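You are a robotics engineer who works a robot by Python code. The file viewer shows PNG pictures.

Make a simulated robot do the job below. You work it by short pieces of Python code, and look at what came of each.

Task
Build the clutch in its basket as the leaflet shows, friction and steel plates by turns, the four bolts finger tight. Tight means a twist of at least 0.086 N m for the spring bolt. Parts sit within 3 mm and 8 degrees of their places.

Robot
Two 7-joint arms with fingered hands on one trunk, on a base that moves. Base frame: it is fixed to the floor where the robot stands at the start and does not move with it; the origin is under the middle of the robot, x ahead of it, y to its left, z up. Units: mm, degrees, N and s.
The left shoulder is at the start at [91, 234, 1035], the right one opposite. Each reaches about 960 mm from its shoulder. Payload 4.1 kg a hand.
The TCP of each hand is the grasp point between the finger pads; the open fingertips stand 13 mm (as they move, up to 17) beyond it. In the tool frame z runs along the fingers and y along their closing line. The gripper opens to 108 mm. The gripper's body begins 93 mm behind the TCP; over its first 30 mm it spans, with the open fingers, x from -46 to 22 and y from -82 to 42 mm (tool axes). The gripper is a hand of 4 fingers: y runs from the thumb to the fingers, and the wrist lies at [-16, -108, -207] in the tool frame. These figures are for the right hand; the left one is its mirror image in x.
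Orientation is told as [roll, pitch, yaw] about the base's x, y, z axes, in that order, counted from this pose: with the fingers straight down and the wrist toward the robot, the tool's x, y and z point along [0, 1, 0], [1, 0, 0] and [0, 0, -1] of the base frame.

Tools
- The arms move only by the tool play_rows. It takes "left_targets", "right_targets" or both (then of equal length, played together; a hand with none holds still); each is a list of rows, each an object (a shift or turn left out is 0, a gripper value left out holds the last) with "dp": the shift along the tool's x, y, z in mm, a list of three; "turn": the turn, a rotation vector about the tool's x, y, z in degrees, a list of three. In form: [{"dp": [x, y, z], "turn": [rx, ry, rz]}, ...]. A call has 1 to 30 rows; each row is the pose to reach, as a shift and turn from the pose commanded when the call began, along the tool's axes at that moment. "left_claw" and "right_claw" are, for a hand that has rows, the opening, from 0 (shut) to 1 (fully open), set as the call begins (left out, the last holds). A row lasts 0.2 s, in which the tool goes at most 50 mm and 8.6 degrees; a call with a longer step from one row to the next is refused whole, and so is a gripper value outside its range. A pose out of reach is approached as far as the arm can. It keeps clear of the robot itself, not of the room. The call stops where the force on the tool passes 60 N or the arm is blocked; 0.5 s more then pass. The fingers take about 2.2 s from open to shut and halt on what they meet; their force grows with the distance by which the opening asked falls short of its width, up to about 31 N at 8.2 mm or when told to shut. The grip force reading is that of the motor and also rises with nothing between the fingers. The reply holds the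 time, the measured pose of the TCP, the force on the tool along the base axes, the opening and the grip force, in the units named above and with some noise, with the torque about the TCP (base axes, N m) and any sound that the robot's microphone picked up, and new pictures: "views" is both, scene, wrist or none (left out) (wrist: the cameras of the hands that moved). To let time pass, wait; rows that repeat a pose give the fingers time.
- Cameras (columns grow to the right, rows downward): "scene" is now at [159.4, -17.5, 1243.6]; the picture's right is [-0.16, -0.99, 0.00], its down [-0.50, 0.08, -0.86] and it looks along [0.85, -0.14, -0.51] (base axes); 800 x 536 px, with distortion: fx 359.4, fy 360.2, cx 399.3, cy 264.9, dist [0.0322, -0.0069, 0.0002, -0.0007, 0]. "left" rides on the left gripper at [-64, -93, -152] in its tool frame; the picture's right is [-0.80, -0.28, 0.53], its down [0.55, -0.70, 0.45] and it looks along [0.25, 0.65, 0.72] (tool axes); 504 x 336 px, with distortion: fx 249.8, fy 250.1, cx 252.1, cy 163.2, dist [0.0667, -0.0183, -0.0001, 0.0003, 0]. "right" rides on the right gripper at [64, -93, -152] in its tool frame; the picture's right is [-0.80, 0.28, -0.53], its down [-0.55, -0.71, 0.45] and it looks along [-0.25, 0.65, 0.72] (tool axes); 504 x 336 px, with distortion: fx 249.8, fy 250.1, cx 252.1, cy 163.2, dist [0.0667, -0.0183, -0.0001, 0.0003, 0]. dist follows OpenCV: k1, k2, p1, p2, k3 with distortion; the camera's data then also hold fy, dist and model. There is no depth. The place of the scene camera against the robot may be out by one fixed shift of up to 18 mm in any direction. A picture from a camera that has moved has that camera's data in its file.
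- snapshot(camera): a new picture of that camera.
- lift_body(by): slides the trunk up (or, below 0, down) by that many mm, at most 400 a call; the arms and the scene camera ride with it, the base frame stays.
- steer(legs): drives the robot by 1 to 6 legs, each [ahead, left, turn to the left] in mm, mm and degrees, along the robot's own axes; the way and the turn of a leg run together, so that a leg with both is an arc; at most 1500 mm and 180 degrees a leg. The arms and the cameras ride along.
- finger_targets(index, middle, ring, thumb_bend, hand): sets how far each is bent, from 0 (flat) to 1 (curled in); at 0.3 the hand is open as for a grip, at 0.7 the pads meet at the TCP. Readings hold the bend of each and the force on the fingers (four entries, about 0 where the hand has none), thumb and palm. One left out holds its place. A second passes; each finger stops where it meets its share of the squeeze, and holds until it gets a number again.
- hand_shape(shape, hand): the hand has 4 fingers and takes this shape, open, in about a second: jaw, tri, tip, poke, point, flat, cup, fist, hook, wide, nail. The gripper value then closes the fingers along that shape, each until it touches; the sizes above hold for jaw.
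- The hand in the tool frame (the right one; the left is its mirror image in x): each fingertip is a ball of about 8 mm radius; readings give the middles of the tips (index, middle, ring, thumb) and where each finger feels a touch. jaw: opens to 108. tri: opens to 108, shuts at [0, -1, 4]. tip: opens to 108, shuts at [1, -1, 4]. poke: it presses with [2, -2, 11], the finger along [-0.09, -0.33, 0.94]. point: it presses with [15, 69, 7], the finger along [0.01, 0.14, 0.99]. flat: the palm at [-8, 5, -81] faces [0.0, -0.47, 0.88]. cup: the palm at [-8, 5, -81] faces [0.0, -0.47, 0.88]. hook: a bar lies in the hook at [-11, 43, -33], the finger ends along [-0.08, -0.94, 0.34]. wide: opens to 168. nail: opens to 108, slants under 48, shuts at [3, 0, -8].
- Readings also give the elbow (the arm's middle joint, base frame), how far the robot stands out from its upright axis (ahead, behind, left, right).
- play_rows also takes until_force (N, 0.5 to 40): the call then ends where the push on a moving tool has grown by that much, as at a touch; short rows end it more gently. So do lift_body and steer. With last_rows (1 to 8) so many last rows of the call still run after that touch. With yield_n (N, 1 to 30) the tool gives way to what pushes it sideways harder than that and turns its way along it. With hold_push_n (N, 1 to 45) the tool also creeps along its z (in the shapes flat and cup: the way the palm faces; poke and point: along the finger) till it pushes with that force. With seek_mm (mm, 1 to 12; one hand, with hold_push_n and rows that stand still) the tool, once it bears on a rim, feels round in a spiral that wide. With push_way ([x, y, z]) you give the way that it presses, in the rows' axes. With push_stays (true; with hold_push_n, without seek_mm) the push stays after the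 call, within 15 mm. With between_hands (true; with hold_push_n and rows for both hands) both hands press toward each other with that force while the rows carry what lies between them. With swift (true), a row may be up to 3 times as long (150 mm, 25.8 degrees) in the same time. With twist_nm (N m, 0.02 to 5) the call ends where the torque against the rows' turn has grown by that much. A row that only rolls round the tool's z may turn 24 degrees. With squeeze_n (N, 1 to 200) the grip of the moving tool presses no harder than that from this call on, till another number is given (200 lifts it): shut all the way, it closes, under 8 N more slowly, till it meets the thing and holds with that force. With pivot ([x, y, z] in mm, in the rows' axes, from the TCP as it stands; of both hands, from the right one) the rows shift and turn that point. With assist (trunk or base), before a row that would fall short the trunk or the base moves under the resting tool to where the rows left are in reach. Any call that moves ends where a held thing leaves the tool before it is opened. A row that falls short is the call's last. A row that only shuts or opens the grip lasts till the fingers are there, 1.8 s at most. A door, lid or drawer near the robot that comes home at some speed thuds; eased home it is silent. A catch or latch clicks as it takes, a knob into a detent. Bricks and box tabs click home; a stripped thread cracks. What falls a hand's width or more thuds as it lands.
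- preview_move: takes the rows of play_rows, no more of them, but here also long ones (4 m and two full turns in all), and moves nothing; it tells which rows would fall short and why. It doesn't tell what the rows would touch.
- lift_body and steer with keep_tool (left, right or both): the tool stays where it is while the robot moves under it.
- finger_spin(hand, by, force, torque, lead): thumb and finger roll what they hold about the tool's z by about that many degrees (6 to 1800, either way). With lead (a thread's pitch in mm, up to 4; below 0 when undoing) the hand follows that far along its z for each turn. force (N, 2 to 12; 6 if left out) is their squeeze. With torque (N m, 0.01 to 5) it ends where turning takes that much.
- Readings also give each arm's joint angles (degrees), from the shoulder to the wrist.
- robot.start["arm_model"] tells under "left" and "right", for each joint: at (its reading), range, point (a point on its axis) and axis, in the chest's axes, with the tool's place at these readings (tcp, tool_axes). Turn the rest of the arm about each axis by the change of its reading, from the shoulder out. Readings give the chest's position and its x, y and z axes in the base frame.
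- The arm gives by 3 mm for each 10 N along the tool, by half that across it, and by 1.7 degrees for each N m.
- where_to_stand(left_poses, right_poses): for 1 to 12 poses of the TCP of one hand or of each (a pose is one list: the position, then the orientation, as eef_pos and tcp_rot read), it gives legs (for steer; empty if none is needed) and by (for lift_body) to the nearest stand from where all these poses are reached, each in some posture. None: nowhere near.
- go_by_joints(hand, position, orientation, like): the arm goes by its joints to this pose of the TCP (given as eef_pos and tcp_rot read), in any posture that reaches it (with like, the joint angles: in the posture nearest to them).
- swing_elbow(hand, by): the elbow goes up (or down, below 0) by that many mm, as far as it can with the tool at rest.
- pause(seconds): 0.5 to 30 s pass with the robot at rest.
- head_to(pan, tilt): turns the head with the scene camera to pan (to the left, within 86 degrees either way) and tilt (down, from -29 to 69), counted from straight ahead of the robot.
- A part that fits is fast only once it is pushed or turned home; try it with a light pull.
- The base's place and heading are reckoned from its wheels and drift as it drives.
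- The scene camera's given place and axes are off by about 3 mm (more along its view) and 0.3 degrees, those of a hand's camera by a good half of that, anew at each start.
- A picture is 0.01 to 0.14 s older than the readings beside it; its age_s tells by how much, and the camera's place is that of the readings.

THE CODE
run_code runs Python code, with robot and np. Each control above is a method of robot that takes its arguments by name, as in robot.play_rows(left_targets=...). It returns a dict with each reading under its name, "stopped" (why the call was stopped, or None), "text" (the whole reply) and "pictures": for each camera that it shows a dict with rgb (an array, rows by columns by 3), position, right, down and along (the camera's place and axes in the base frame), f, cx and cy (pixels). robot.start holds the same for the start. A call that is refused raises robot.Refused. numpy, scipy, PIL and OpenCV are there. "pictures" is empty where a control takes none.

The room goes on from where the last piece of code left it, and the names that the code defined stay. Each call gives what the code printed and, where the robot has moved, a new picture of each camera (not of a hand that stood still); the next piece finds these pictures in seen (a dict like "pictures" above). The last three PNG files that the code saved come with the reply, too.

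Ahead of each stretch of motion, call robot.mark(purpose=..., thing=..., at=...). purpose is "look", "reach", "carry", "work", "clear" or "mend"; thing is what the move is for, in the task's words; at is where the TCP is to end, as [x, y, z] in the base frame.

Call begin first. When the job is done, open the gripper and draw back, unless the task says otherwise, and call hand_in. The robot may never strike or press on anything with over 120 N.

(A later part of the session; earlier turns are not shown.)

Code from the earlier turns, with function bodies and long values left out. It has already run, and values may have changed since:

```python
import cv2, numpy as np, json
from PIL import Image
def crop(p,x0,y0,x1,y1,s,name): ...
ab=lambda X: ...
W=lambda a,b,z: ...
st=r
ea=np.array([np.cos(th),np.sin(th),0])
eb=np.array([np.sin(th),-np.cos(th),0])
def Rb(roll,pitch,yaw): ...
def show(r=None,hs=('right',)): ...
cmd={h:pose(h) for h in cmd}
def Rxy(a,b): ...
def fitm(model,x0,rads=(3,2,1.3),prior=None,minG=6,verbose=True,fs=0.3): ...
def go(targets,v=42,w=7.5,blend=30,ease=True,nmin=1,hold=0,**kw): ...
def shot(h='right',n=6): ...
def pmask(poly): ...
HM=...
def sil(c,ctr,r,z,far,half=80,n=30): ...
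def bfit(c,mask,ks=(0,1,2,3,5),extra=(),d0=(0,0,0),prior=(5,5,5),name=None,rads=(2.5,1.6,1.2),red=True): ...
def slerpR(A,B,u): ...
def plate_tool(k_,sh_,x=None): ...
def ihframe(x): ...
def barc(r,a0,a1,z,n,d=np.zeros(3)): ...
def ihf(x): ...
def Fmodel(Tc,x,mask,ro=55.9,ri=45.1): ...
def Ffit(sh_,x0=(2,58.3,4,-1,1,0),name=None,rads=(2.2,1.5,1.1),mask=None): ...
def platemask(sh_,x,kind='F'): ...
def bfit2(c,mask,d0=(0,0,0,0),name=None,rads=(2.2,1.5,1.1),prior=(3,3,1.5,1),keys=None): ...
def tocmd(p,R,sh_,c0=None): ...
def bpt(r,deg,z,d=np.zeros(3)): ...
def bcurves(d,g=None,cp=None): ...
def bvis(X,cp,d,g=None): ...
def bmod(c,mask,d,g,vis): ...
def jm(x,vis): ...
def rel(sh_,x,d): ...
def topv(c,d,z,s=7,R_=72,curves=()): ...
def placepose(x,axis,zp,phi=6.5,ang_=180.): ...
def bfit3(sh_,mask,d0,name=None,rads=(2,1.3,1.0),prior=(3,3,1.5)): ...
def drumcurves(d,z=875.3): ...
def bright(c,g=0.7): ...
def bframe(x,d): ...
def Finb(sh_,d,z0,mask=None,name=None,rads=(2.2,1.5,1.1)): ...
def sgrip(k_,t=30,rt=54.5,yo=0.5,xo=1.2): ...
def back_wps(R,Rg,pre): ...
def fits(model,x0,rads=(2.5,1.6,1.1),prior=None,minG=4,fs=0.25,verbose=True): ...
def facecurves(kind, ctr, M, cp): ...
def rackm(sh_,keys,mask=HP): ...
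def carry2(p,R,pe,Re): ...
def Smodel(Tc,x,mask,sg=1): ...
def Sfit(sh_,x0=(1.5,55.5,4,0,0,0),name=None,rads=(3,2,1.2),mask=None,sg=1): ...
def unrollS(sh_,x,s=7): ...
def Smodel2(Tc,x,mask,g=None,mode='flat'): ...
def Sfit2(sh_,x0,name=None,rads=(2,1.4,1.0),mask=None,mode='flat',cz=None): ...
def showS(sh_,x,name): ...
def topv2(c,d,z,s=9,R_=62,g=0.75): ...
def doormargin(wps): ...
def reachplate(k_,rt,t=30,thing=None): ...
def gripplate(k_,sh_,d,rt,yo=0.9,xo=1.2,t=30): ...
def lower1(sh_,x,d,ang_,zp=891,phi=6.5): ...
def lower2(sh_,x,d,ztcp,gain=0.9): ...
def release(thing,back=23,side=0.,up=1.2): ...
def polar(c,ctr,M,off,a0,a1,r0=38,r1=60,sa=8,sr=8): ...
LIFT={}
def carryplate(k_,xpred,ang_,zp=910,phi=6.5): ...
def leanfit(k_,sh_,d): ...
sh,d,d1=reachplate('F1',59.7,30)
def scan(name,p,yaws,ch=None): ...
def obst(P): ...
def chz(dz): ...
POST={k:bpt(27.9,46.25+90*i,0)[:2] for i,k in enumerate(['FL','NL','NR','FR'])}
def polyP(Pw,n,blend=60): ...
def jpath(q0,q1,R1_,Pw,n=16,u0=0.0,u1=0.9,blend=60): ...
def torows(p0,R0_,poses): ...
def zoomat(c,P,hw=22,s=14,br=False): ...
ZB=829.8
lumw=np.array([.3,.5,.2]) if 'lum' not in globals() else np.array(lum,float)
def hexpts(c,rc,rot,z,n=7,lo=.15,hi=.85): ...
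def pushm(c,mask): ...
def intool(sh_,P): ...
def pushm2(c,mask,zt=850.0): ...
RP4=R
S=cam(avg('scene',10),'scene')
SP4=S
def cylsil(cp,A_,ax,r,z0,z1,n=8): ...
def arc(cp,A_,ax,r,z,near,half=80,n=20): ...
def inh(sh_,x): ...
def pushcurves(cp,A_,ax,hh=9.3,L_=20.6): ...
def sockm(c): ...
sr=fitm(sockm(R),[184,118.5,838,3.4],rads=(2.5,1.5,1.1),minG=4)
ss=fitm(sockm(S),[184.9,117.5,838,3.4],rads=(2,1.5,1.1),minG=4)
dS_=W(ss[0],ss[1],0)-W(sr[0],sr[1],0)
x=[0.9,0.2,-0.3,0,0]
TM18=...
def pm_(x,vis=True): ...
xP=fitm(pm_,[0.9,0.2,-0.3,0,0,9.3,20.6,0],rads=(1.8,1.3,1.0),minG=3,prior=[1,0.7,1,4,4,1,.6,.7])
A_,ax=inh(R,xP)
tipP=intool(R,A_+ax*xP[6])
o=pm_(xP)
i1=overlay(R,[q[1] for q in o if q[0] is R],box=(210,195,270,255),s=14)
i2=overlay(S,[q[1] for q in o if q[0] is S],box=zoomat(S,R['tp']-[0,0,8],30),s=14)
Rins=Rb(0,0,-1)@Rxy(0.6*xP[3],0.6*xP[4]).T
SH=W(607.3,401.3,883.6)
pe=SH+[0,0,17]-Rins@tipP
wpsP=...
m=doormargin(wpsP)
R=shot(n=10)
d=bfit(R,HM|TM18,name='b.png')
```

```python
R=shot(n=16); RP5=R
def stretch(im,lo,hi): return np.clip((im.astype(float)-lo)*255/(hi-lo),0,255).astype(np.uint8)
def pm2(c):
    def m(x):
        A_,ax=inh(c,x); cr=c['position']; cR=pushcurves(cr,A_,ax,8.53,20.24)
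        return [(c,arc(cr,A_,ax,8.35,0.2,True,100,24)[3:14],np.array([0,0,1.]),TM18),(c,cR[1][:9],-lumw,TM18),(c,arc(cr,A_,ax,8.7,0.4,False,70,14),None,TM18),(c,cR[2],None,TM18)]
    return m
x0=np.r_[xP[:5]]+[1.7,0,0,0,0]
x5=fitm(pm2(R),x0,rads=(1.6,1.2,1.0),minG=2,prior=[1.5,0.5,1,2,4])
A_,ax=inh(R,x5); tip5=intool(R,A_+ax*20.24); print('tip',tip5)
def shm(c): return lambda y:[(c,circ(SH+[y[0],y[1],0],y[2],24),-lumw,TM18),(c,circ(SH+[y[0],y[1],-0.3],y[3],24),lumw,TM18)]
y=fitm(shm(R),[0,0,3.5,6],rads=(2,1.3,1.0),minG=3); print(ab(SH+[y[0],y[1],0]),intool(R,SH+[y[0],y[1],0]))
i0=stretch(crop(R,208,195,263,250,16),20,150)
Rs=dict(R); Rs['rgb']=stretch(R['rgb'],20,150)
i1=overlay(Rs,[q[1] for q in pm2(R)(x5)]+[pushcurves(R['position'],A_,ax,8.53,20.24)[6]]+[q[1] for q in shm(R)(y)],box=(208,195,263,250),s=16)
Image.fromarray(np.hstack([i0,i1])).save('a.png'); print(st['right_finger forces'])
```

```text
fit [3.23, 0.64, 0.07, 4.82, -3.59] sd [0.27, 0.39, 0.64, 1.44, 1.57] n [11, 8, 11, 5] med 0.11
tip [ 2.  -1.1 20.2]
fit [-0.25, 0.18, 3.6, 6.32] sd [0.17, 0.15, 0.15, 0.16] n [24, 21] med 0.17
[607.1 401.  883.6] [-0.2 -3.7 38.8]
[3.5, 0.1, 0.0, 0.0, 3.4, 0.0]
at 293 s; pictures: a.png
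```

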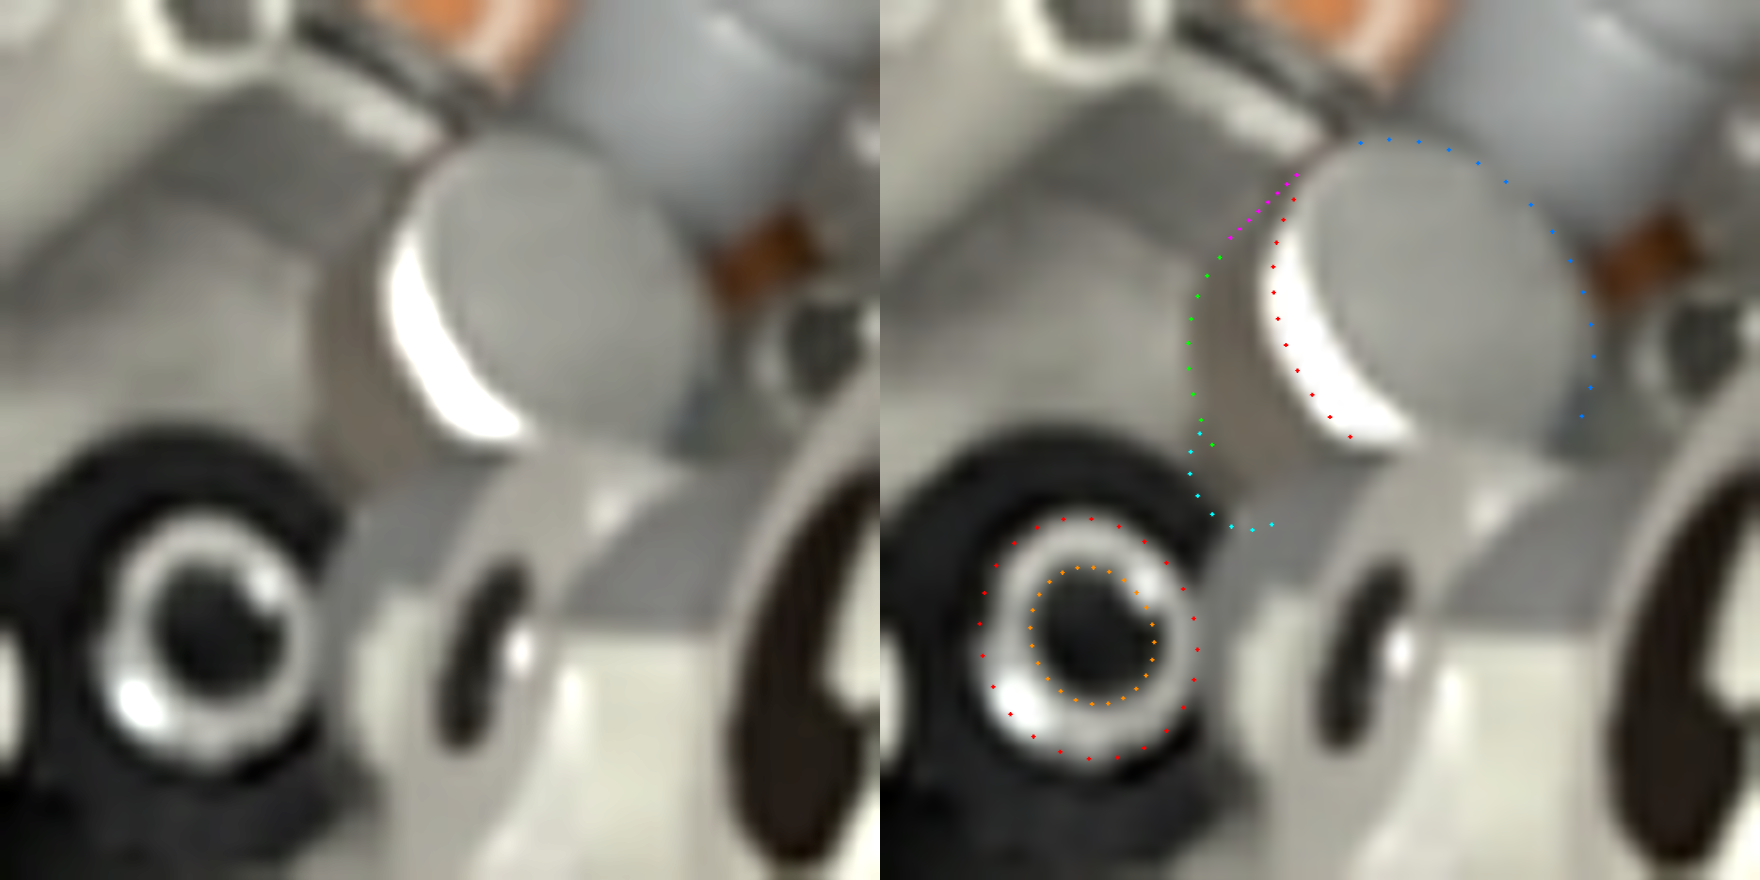

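```python
def pm3(c):
    def m(x):
        A_,ax=inh(c,x); cr=c['position']
        return pm2(c)(x)+[(c,arc(cr,A_,ax,2.9,20.0,True,70,15)[2:8],lumw,None)]
    return m
x5=fitm(pm3(R),np.r_[x5[:3],2,-3],rads=(1.6,1.2,1.0),minG=2,prior=[1.5,0.5,1,4,4])
A_,ax=inh(R,x5); tip5=intool(R,A_+ax*20.24); print('tip',tip5)
SH=SH+[y[0],y[1],0]
ZP=906.3; PW={}
def postm(c,P,mask,z=None):
    return lambda y:[(c,circ([P[0]+y[0],P[1]+y[1],z or ZP],y[2],24),-lumw,mask),(c,circ([P[0]+y[0],P[1]+y[1],(z or ZP)-0.2],y[3],24),lumw,mask)]
TMp=TM18|HM
cur=[]
for k,P in POST.items():
    yy=fitm(postm(R,P,TM18),[0,0,3,4.8],rads=(2,1.3,1.0),minG=3,prior=[3,3,.2,.2]); PW[k]=np.r_[P+yy[:2],ZP]; print(k,ab(PW[k]),ab(PW[k])[:2]-ab(SH)[:2]); cur+= [q[1] for q in postm(R,P,None)(yy)]
overlay(Rs,[q[1] for q in pm3(R)(x5)]+cur,box=(190,185,275,275),s=13,name='a.png');
```

```text
fit [3.19, 0.6, 0.09, 4.65, -3.31] sd [0.28, 0.38, 0.64, 1.57, 1.53] n [11, 8, 11, 6, 4] med 0.18
tip [ 2.  -1.  20.2]
fit [-0.36, -0.59, 2.94, 4.8] sd [0.14, 0.12, 0.11, 0.11] n [24, 24] med 0.11
FL [625.9 381.5 906.3] [ 18.8 -19.5]
fit [-0.43, 0.1, 3.02, 4.87] sd [0.11, 0.1, 0.09, 0.1] n [24, 24] med 0.11
NL [586.7 381.7 906.3] [-20.4 -19.3]
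numpy/_core/fromnumeric.py:3860: RuntimeWarning: Mean of empty slice.
  return _methods._mean(a, axis=axis, dtype=dtype,
numpy/_core/_methods.py:144: RuntimeWarning: invalid value encountered in scalar divide
  ret = ret.dtype.type(ret / rcount)
fit [0.0, 0.0, 3.0, 4.8] sd [3.0, 3.0, 0.2, 0.2] n [0, 0] med nan
NR [587.9 421.5 906.3] [-19.2  20.4]
fit [-1.05, -0.81, 3.03, 4.82] sd [0.2, 0.23, 0.15, 0.16] n [16, 14] med 0.19
FR [626.1 420.9 906.3] [18.9 19.9]
at 293 s; pictures: a.png
```

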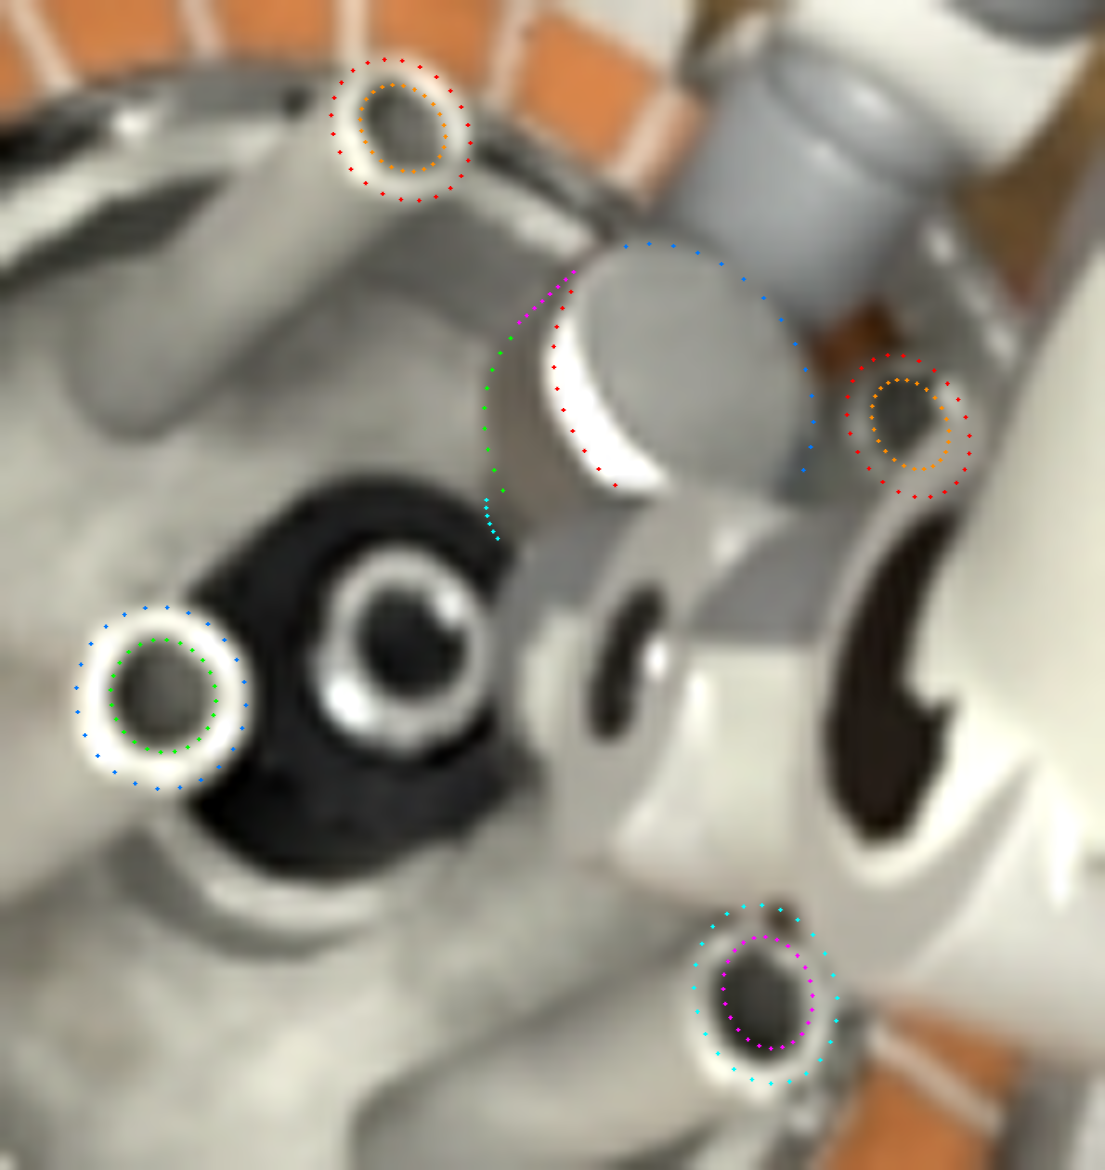

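```python
tip5=np.array([2.0,-0.8,20.2])
e=SH+[0,0,3.5]-(R['tp']+R['tR']@tip5); print('move',e@ea,e@eb,e[2])
p,Rc=cmd['right']
go({'right':[(p+e*[1,1,0.35],Rc),(p+e,Rc)]},v=4,ease=False,blend=1,until_force=2.5); show()
R=shot(n=12); RP6=R
def postshift(c,ks,mask,d0=(0,0,0),pz=1.0):
    def m(y):
        o=[]
        for k in ks: o+=[(c,circ(PW[k]+y,3.0,24),-lumw,mask),(c,circ(PW[k]+y-[0,0,.2],4.82,24),lumw,mask)]
        return o
    return fitm(m,d0,rads=(2.2,1.4,1.0),minG=3,prior=[3,3,pz])
dd=postshift(R,['FL','NL'],TM18)
x6=fitm(pm2(R),x5,rads=(1.6,1.2,1.0),minG=2,prior=[1.5,0.4,.7,1,2])
A_,ax=inh(R,x6); tw=A_+ax*20.24; e=SH+dd-tw; print('tip',intool(R,tw),'to go',np.round([e@ea,e@eb,e[2]],2))
Rs=dict(R); Rs['rgb']=stretch(R['rgb'],20,150)
overlay(Rs,[q[1] for q in pm2(R)(x6)]+[circ(SH+dd,3.5,20),circ(SH+dd,6.3,20),circ(tw,3,20)]+[circ(PW[k]+dd,3,20) for k in('FL','NL')],box=(190,170,275,260),s=12,name='a.png');
```

```text
move -2.144543222772261 1.7064161545660437 -15.246575477160718
t 294.3 stopped None base [296.1, -261.2, 52.0] chest z 924.5
  right [1195.8, 8.9, 907.0] [1.5, -2.5, 23.2] ab [607.1 404.9 907. ] F [0.0, 0.4, -0.5] Fm None M [0.0, -0.01, 0.0] w 13.3 4.6 ff [3.6, 0.0, 0.1, 0.0, 3.5, 0.0]
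    tips [[1.0, 13.9, 4.0], [-9.2, -3.4, -61.5], [-27.4, -5.7, -69.1], [-0.3, -14.2, 2.9]] touch [[1.6, 9.0, 4.3], None, None, [2.2, -7.8, 3.5]] q [88.6, 73.9, -69.8, 51.6, -101.5, 69.6, -152.1] el [ 209.4  597.3 1042.4]
  ["right joints allow a turn about the tool's z of: [70.0, -10.0]"]
fit [-0.09, -0.54, 0.62] sd [0.36, 0.08, 0.54] n [24, 24, 24, 24] med 0.12
fit [3.21, 0.49, 0.31, 4.7, -3.11] sd [0.23, 0.3, 0.49, 0.89, 1.32] n [11, 3, 12, 6] med 0.11
tip [ 2.1 -1.2 20.5] to go [ 0.6 -0.8 -2.4]
at 294 s; pictures: scene, right, a.png
```

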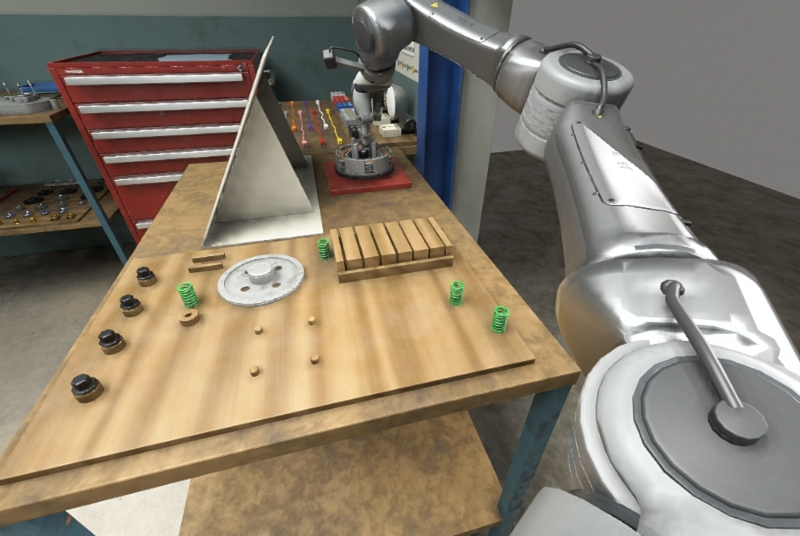

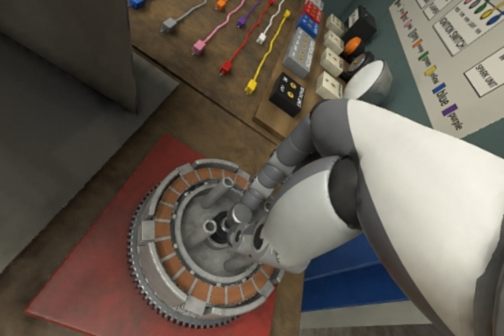

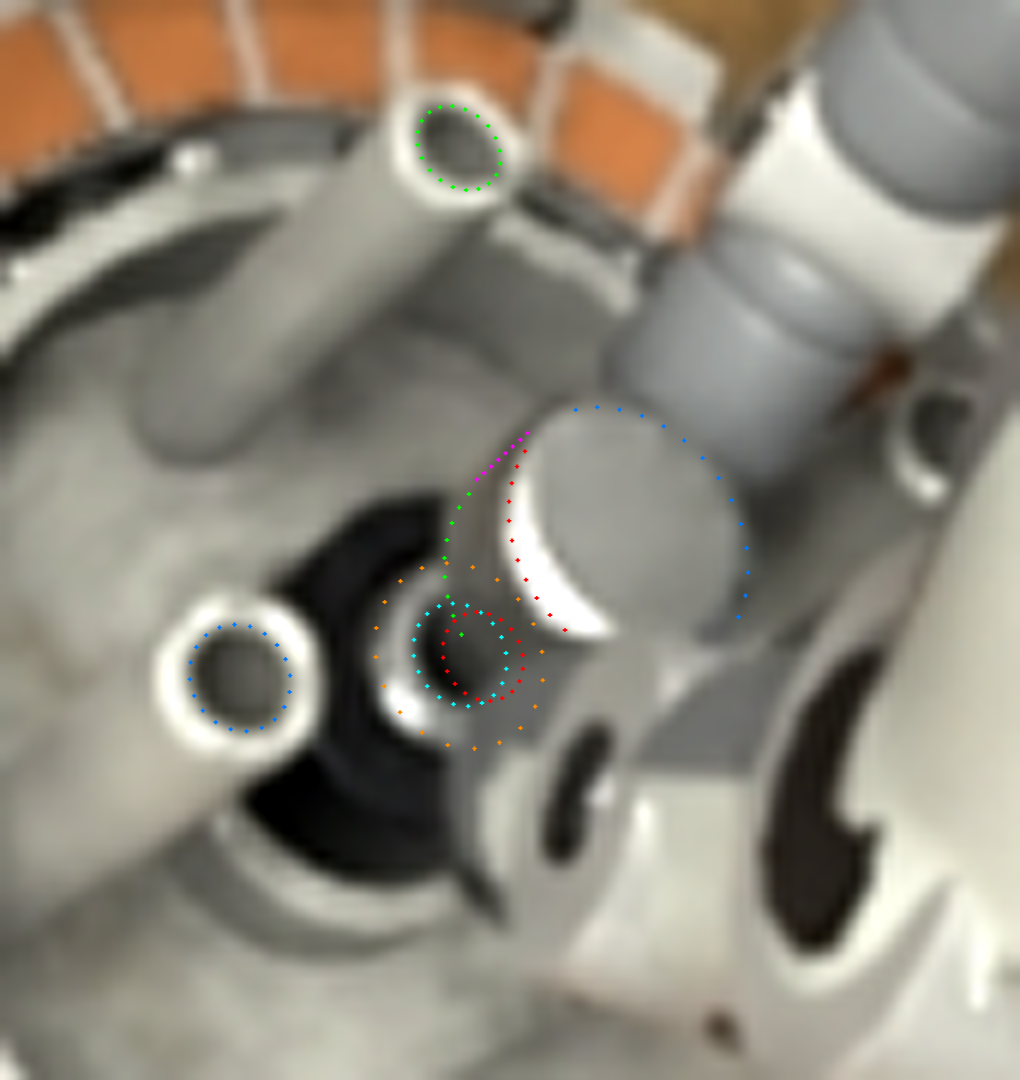

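```python
p,Rc=cmd['right']; lat=0.45*ea-0.8*eb
go({'right':[(p+lat-[0,0,0.5],Rc),(p+lat-[0,0,2],Rc),(p+lat-[0,0,12.5],Rc)]},v=1.8,ease=False,blend=0,until_force=2); show()
R=shot(n=10); RP7=R
dd=postshift(R,['FL','NL'],TM18)
x7=fitm(pm2(R),x6,rads=(2.5,1.6,1.2,1.0),minG=2,prior=[2.5,0.6,2,3,6])
A_,ax=inh(R,x7); tw=A_+ax*20.24; e=SH+dd-tw; print('tip',intool(R,tw),'to go',np.round([e@ea,e@eb,e[2]],2))
Rs=dict(R); Rs['rgb']=stretch(R['rgb'],20,150)
overlay(Rs,[q[1] for q in pm2(R)(x7)]+[circ(SH+dd,6.3,20)]+[circ(PW[k]+dd,3,20) for k in('FL','NL')],box=(190,165,275,255),s=12,name='a.png');
```

```text
t 296.4 stopped None base [296.1, -261.2, 52.0] chest z 924.5
  right [1193.8, 8.5, 894.2] [1.5, -2.4, 23.0] ab [605.1 404.5 894.2] F [1.3, 0.1, 1.1] Fm None M [0.01, 0.0, 0.01] w 14.9 4.3 ff [4.3, 0.0, 0.0, 0.0, 3.3, 0.0]
    tips [[1.0, 13.9, 4.0], [-9.2, -3.4, -61.5], [-27.4, -5.7, -69.1], [-0.3, -14.2, 2.9]] touch [[2.9, 9.0, 3.7], None, None, [1.5, -8.1, 2.9]] q [87.5, 74.2, -69.9, 52.9, -101.6, 68.5, -151.0] el [ 208.3  594.4 1035.3]
  ["right joints allow a turn about the tool's z of: [70.0, -10.0]"]
fit [-1.06, -0.68, -0.3] sd [0.37, 0.08, 0.52] n [24, 24, 24, 24] med 0.19
fit [4.01, 0.55, 0.07, 3.48, -3.56] sd [0.36, 0.53, 0.89, 1.92, 1.77] n [11, 0, 13, 6] med 0.15
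tip [ 2.8 -0.7 20.2] to go [0.8 0.2 9. ]
at 296 s; pictures: scene, right, a.png
```

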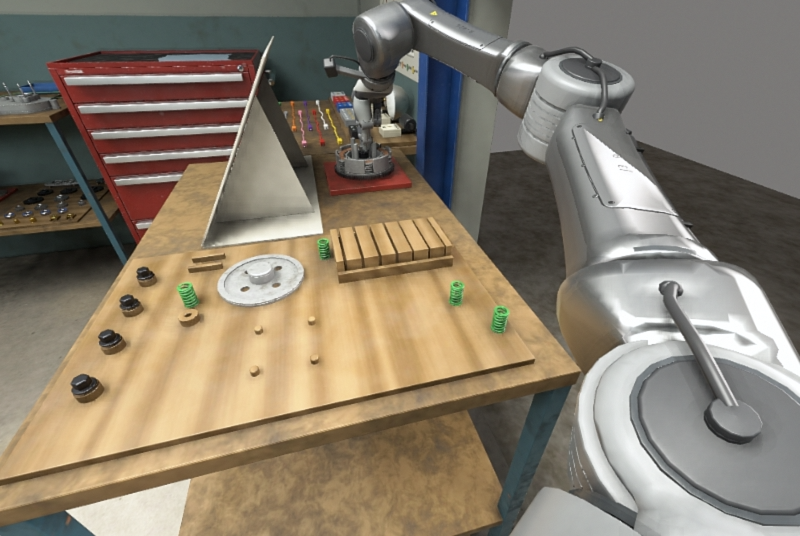

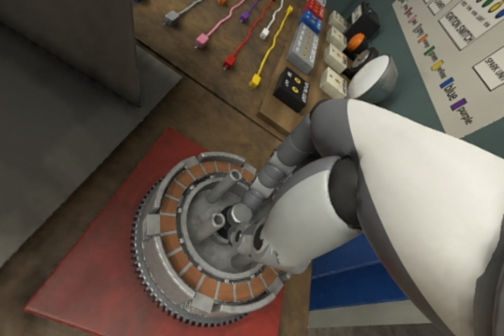

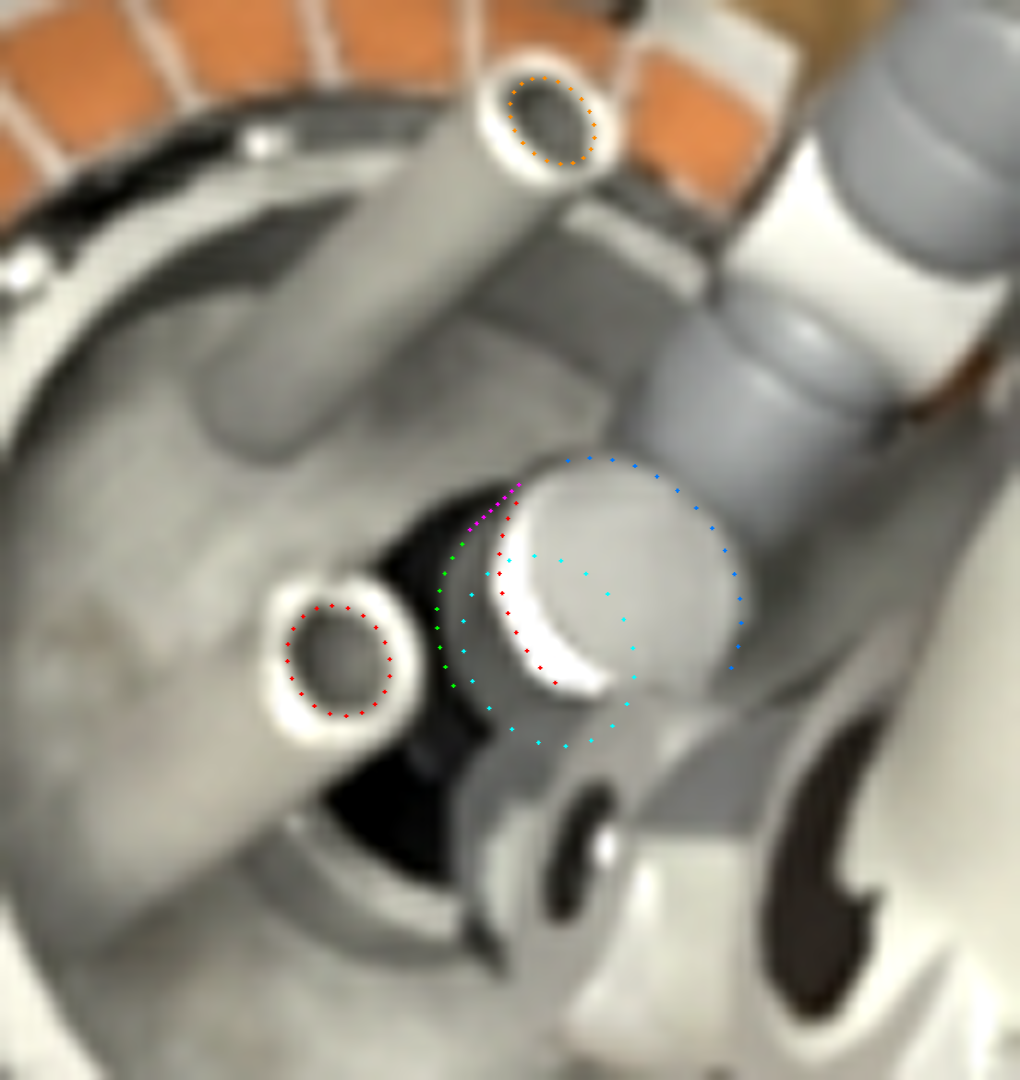

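```python
p,Rc=cmd['right']
go({'right':[(p+0.4*ea-[0,0,5.5],Rc)]},v=1.5,ease=False,blend=0,until_force=2.5); show()
R=shot(n=10); RP8=R
dd=postshift(R,['FL','NL'],TM18)
x8=fitm(pm2(R),x7,rads=(2.5,1.6,1.2,1.0),minG=2,prior=[2.5,0.6,2,3,6])
A_,ax=inh(R,x8); tw=A_+ax*20.24; e=SH+dd-tw; print('top',ab(A_-dd),'to go',np.round([e@ea,e@eb,e[2]],2))
Rs=dict(R); Rs['rgb']=stretch(R['rgb'],20,170)
overlay(Rs,[q[1] for q in pm2(R)(x8)]+[circ(PW[k]+dd,3,20) for k in('FL','NL')],box=(190,165,275,255),s=12,name='a.png');
```

```text
t 297.7 stopped None base [296.1, -261.2, 52.0] chest z 924.5
  right [1195.1, 9.1, 889.1] [1.5, -2.4, 23.0] ab [606.5 404.5 889.1] F [1.4, -0.6, 2.3] Fm None M [0.02, -0.03, -0.03] w 14.9 7.1 ff [4.9, 0.1, 0.0, 0.1, 3.7, 0.1]
    tips [[1.5, 15.1, 3.6], [-9.2, -3.4, -61.5], [-27.4, -5.7, -69.1], [-0.3, -14.2, 2.9]] touch [[2.1, 8.4, 4.3], None, None, [2.3, -7.3, 3.6]] q [87.0, 74.4, -70.0, 53.2, -101.6, 68.1, -150.8] el [ 208.2  597.9 1033.8]
  ["right joints allow a turn about the tool's z of: [70.0, -10.0]"]
fit [-0.7, 0.0, -0.67] sd [0.35, 0.08, 0.48] n [24, 24, 24, 24] med 0.1
fit [3.79, 0.57, -0.61, 4.05, -4.83] sd [0.36, 0.52, 0.88, 1.84, 2.16] n [11, 6, 12, 5] med 0.16
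top [607.1 401.  890.9] to go [ 0.6 -1.1 12.9]
at 298 s; pictures: scene, right, a.png
```

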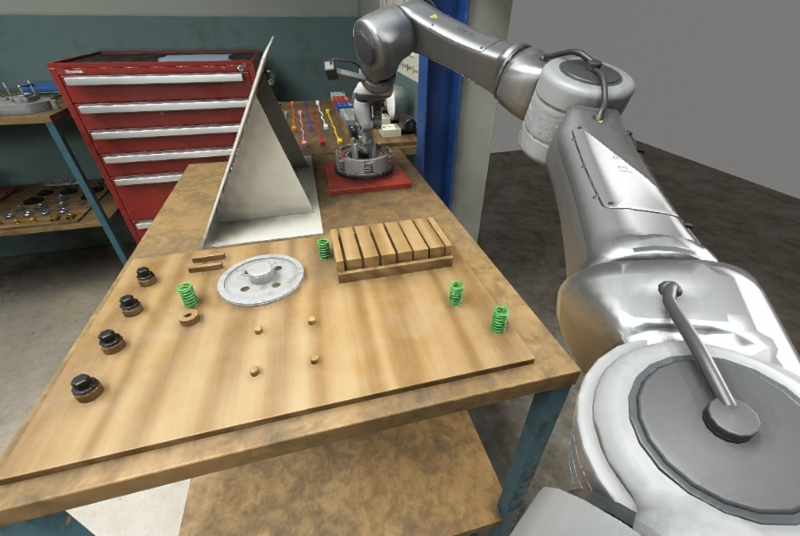

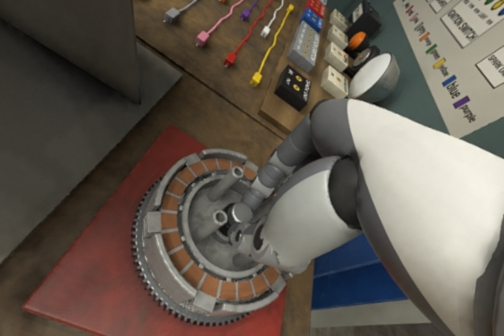

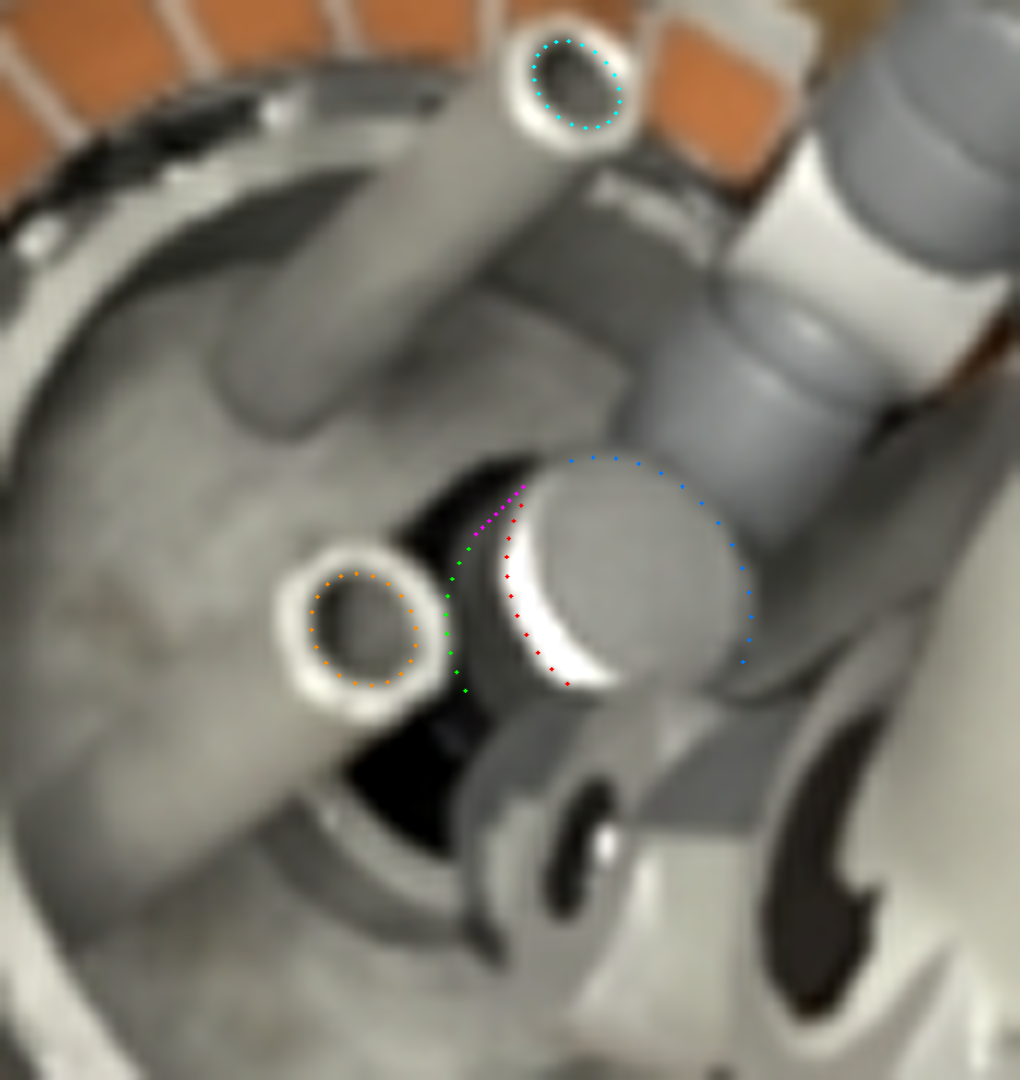

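```python
PC=W(245.4,195.8,0)
ims=[]
for c in (RP4,SP4,LIFT['F1'],sh):
    try:
        u,v=proj(c,np.array([PC+[0,0,835]]))[0]; print(u,v)
        ims.append(cv2.resize(crop(c,*zoomat(c,PC+[0,0,835],55),8),(880,880)))
    except Exception as e: print(e)
Image.fromarray(np.vstack([np.hstack(ims[:2]),np.hstack(ims[2:4])])).save('a.png')
```

```text
289.6289104182182 309.4711191133223
262.10358205945926 278.0193008431728
178.0707214366056 150.48068156684434
196.84610355433188 154.0325715179071
at 298 s; pictures: a.png
```

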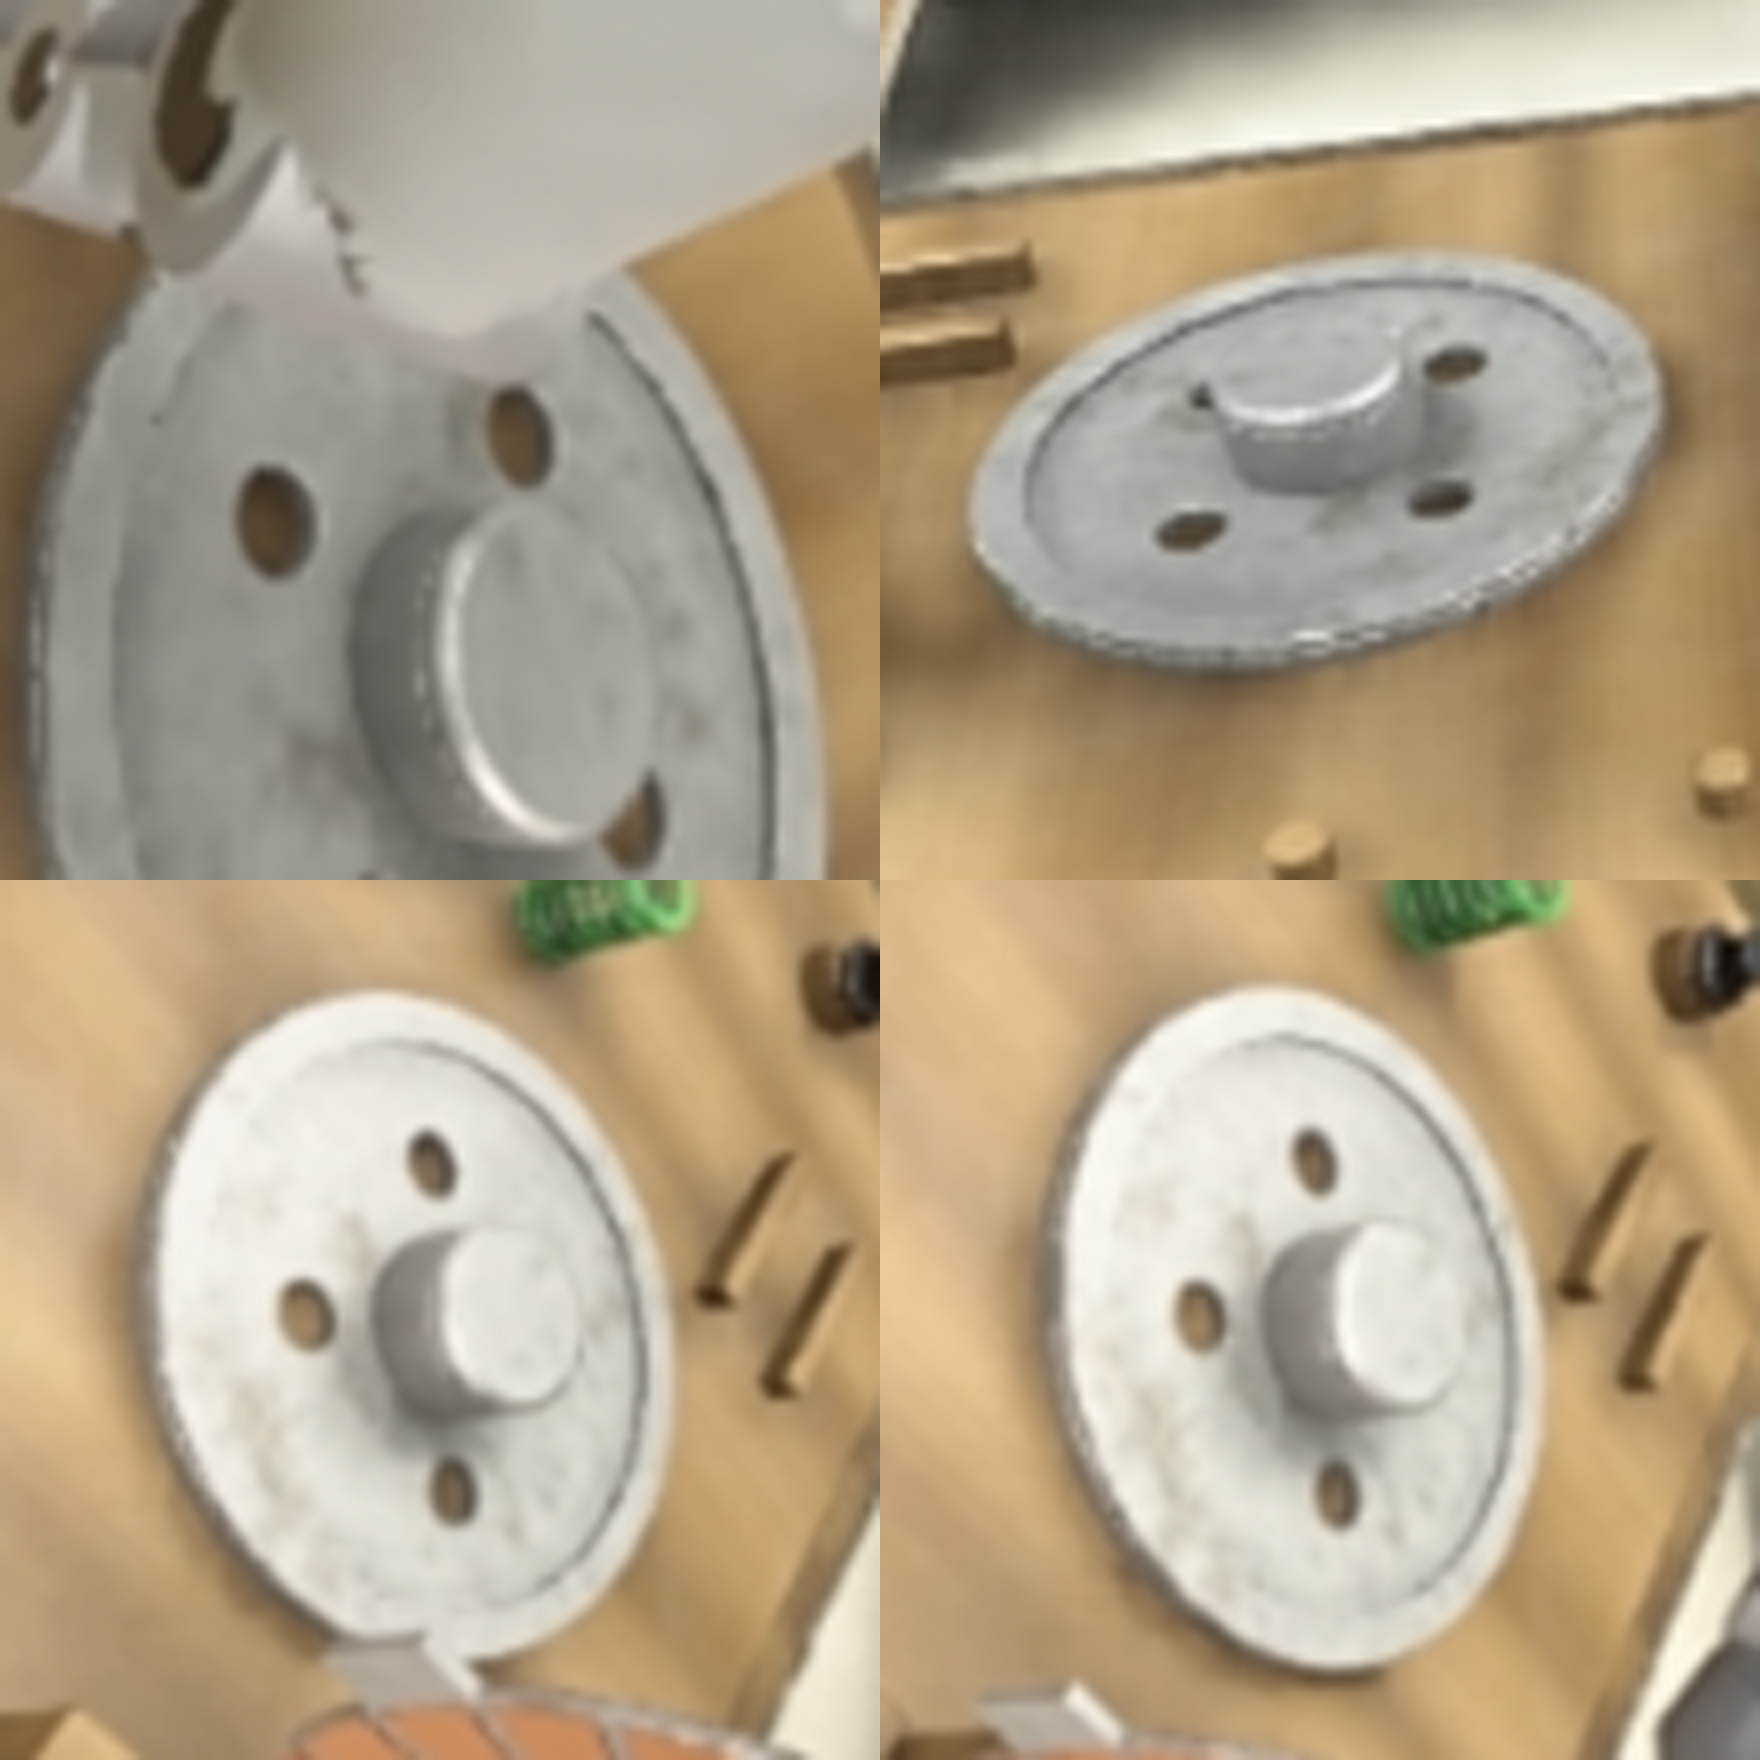

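```python
grey=np.array([-1.,0,1.5])
views=[(RP4,HM|TM18,[0,1]),(SP4,None,[1,2,3]),(LIFT['F1'],None,[1,2,3]),(sh,None,[1,2,3])]
def bdir(deg): t=np.radians(deg); return np.cos(t)*ea-np.sin(t)*eb
def ppm(x):
    o=[]
    for i,(c,mask,hs) in enumerate(views):
        C=W(x[0],x[1],0)+x[10+3*i:13+3*i]
        for k in hs: o.append((c,circ(C+bdir(x[2]+90*k)*x[9]+[0,0,x[4]],x[3],20),-grey,mask))
        o.append((c,sil(c,C,x[5],x[6]+C[2],True,80 if i!=2 else 50,30),grey,mask))
        o.append((c,sil(c,C,x[7],x[4]+C[2],False,60,16),-lumw,mask))
        o.append((c,sil(c,C,x[7]-0.4,x[8]+C[2]-.4,False,60,16),lumw,mask))
        o.append((c,sil(c,C,x[5],ZB+C[2],False,60,24),None,mask))
    return o
xq=fitm(ppm,np.r_[245.6,195.8,43,5.5,835,56,836.5,16,850.4,27.8,np.zeros(12)],rads=(3,2,1.3),minG=4,prior=np.r_[9,9,9,2,5,3,5,3,5,1,np.ones(12)*0.8])
o=ppm(xq); ims=[cv2.resize(overlay(c,[q[1] for q in o if q[0] is c],box=zoomat(c,PC+[0,0,835],55),s=8),(880,880)) for c,_,_ in views]
Image.fromarray(np.vstack([np.hstack(ims[:2]),np.hstack(ims[2:4])])).save('a.png')
```

```text
fit [247.28, 195.33, 43.14, 5.31, 832.42, 53.46, 837.69, 15.63, 848.28, 28.17, 0.79, -0.64, 0.72, 0.7, -0.34, 0.62, -0.95, 0.63, 0.33, -0.53, 0.36, 0.09] sd [0.62, 0.5, 0.25, 0.08, 0.55, 0.48, 0.85, 0.2, 0.57, 0.13, 0.57, 0.57, 0.6, 0.61, 0.53, 0.54, 0.49, 0.58, 0.56, 0.48, 0.59, 0.54] n [0, 0, 6, 11, 14, 3, 20, 20, 20, 30, 14, 16, 21, 20, 20, 20, 30, 16, 16, 24, 20, 20, 20, 30, 16, 16, 24] med 0.18
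at 298 s; pictures: a.png
```

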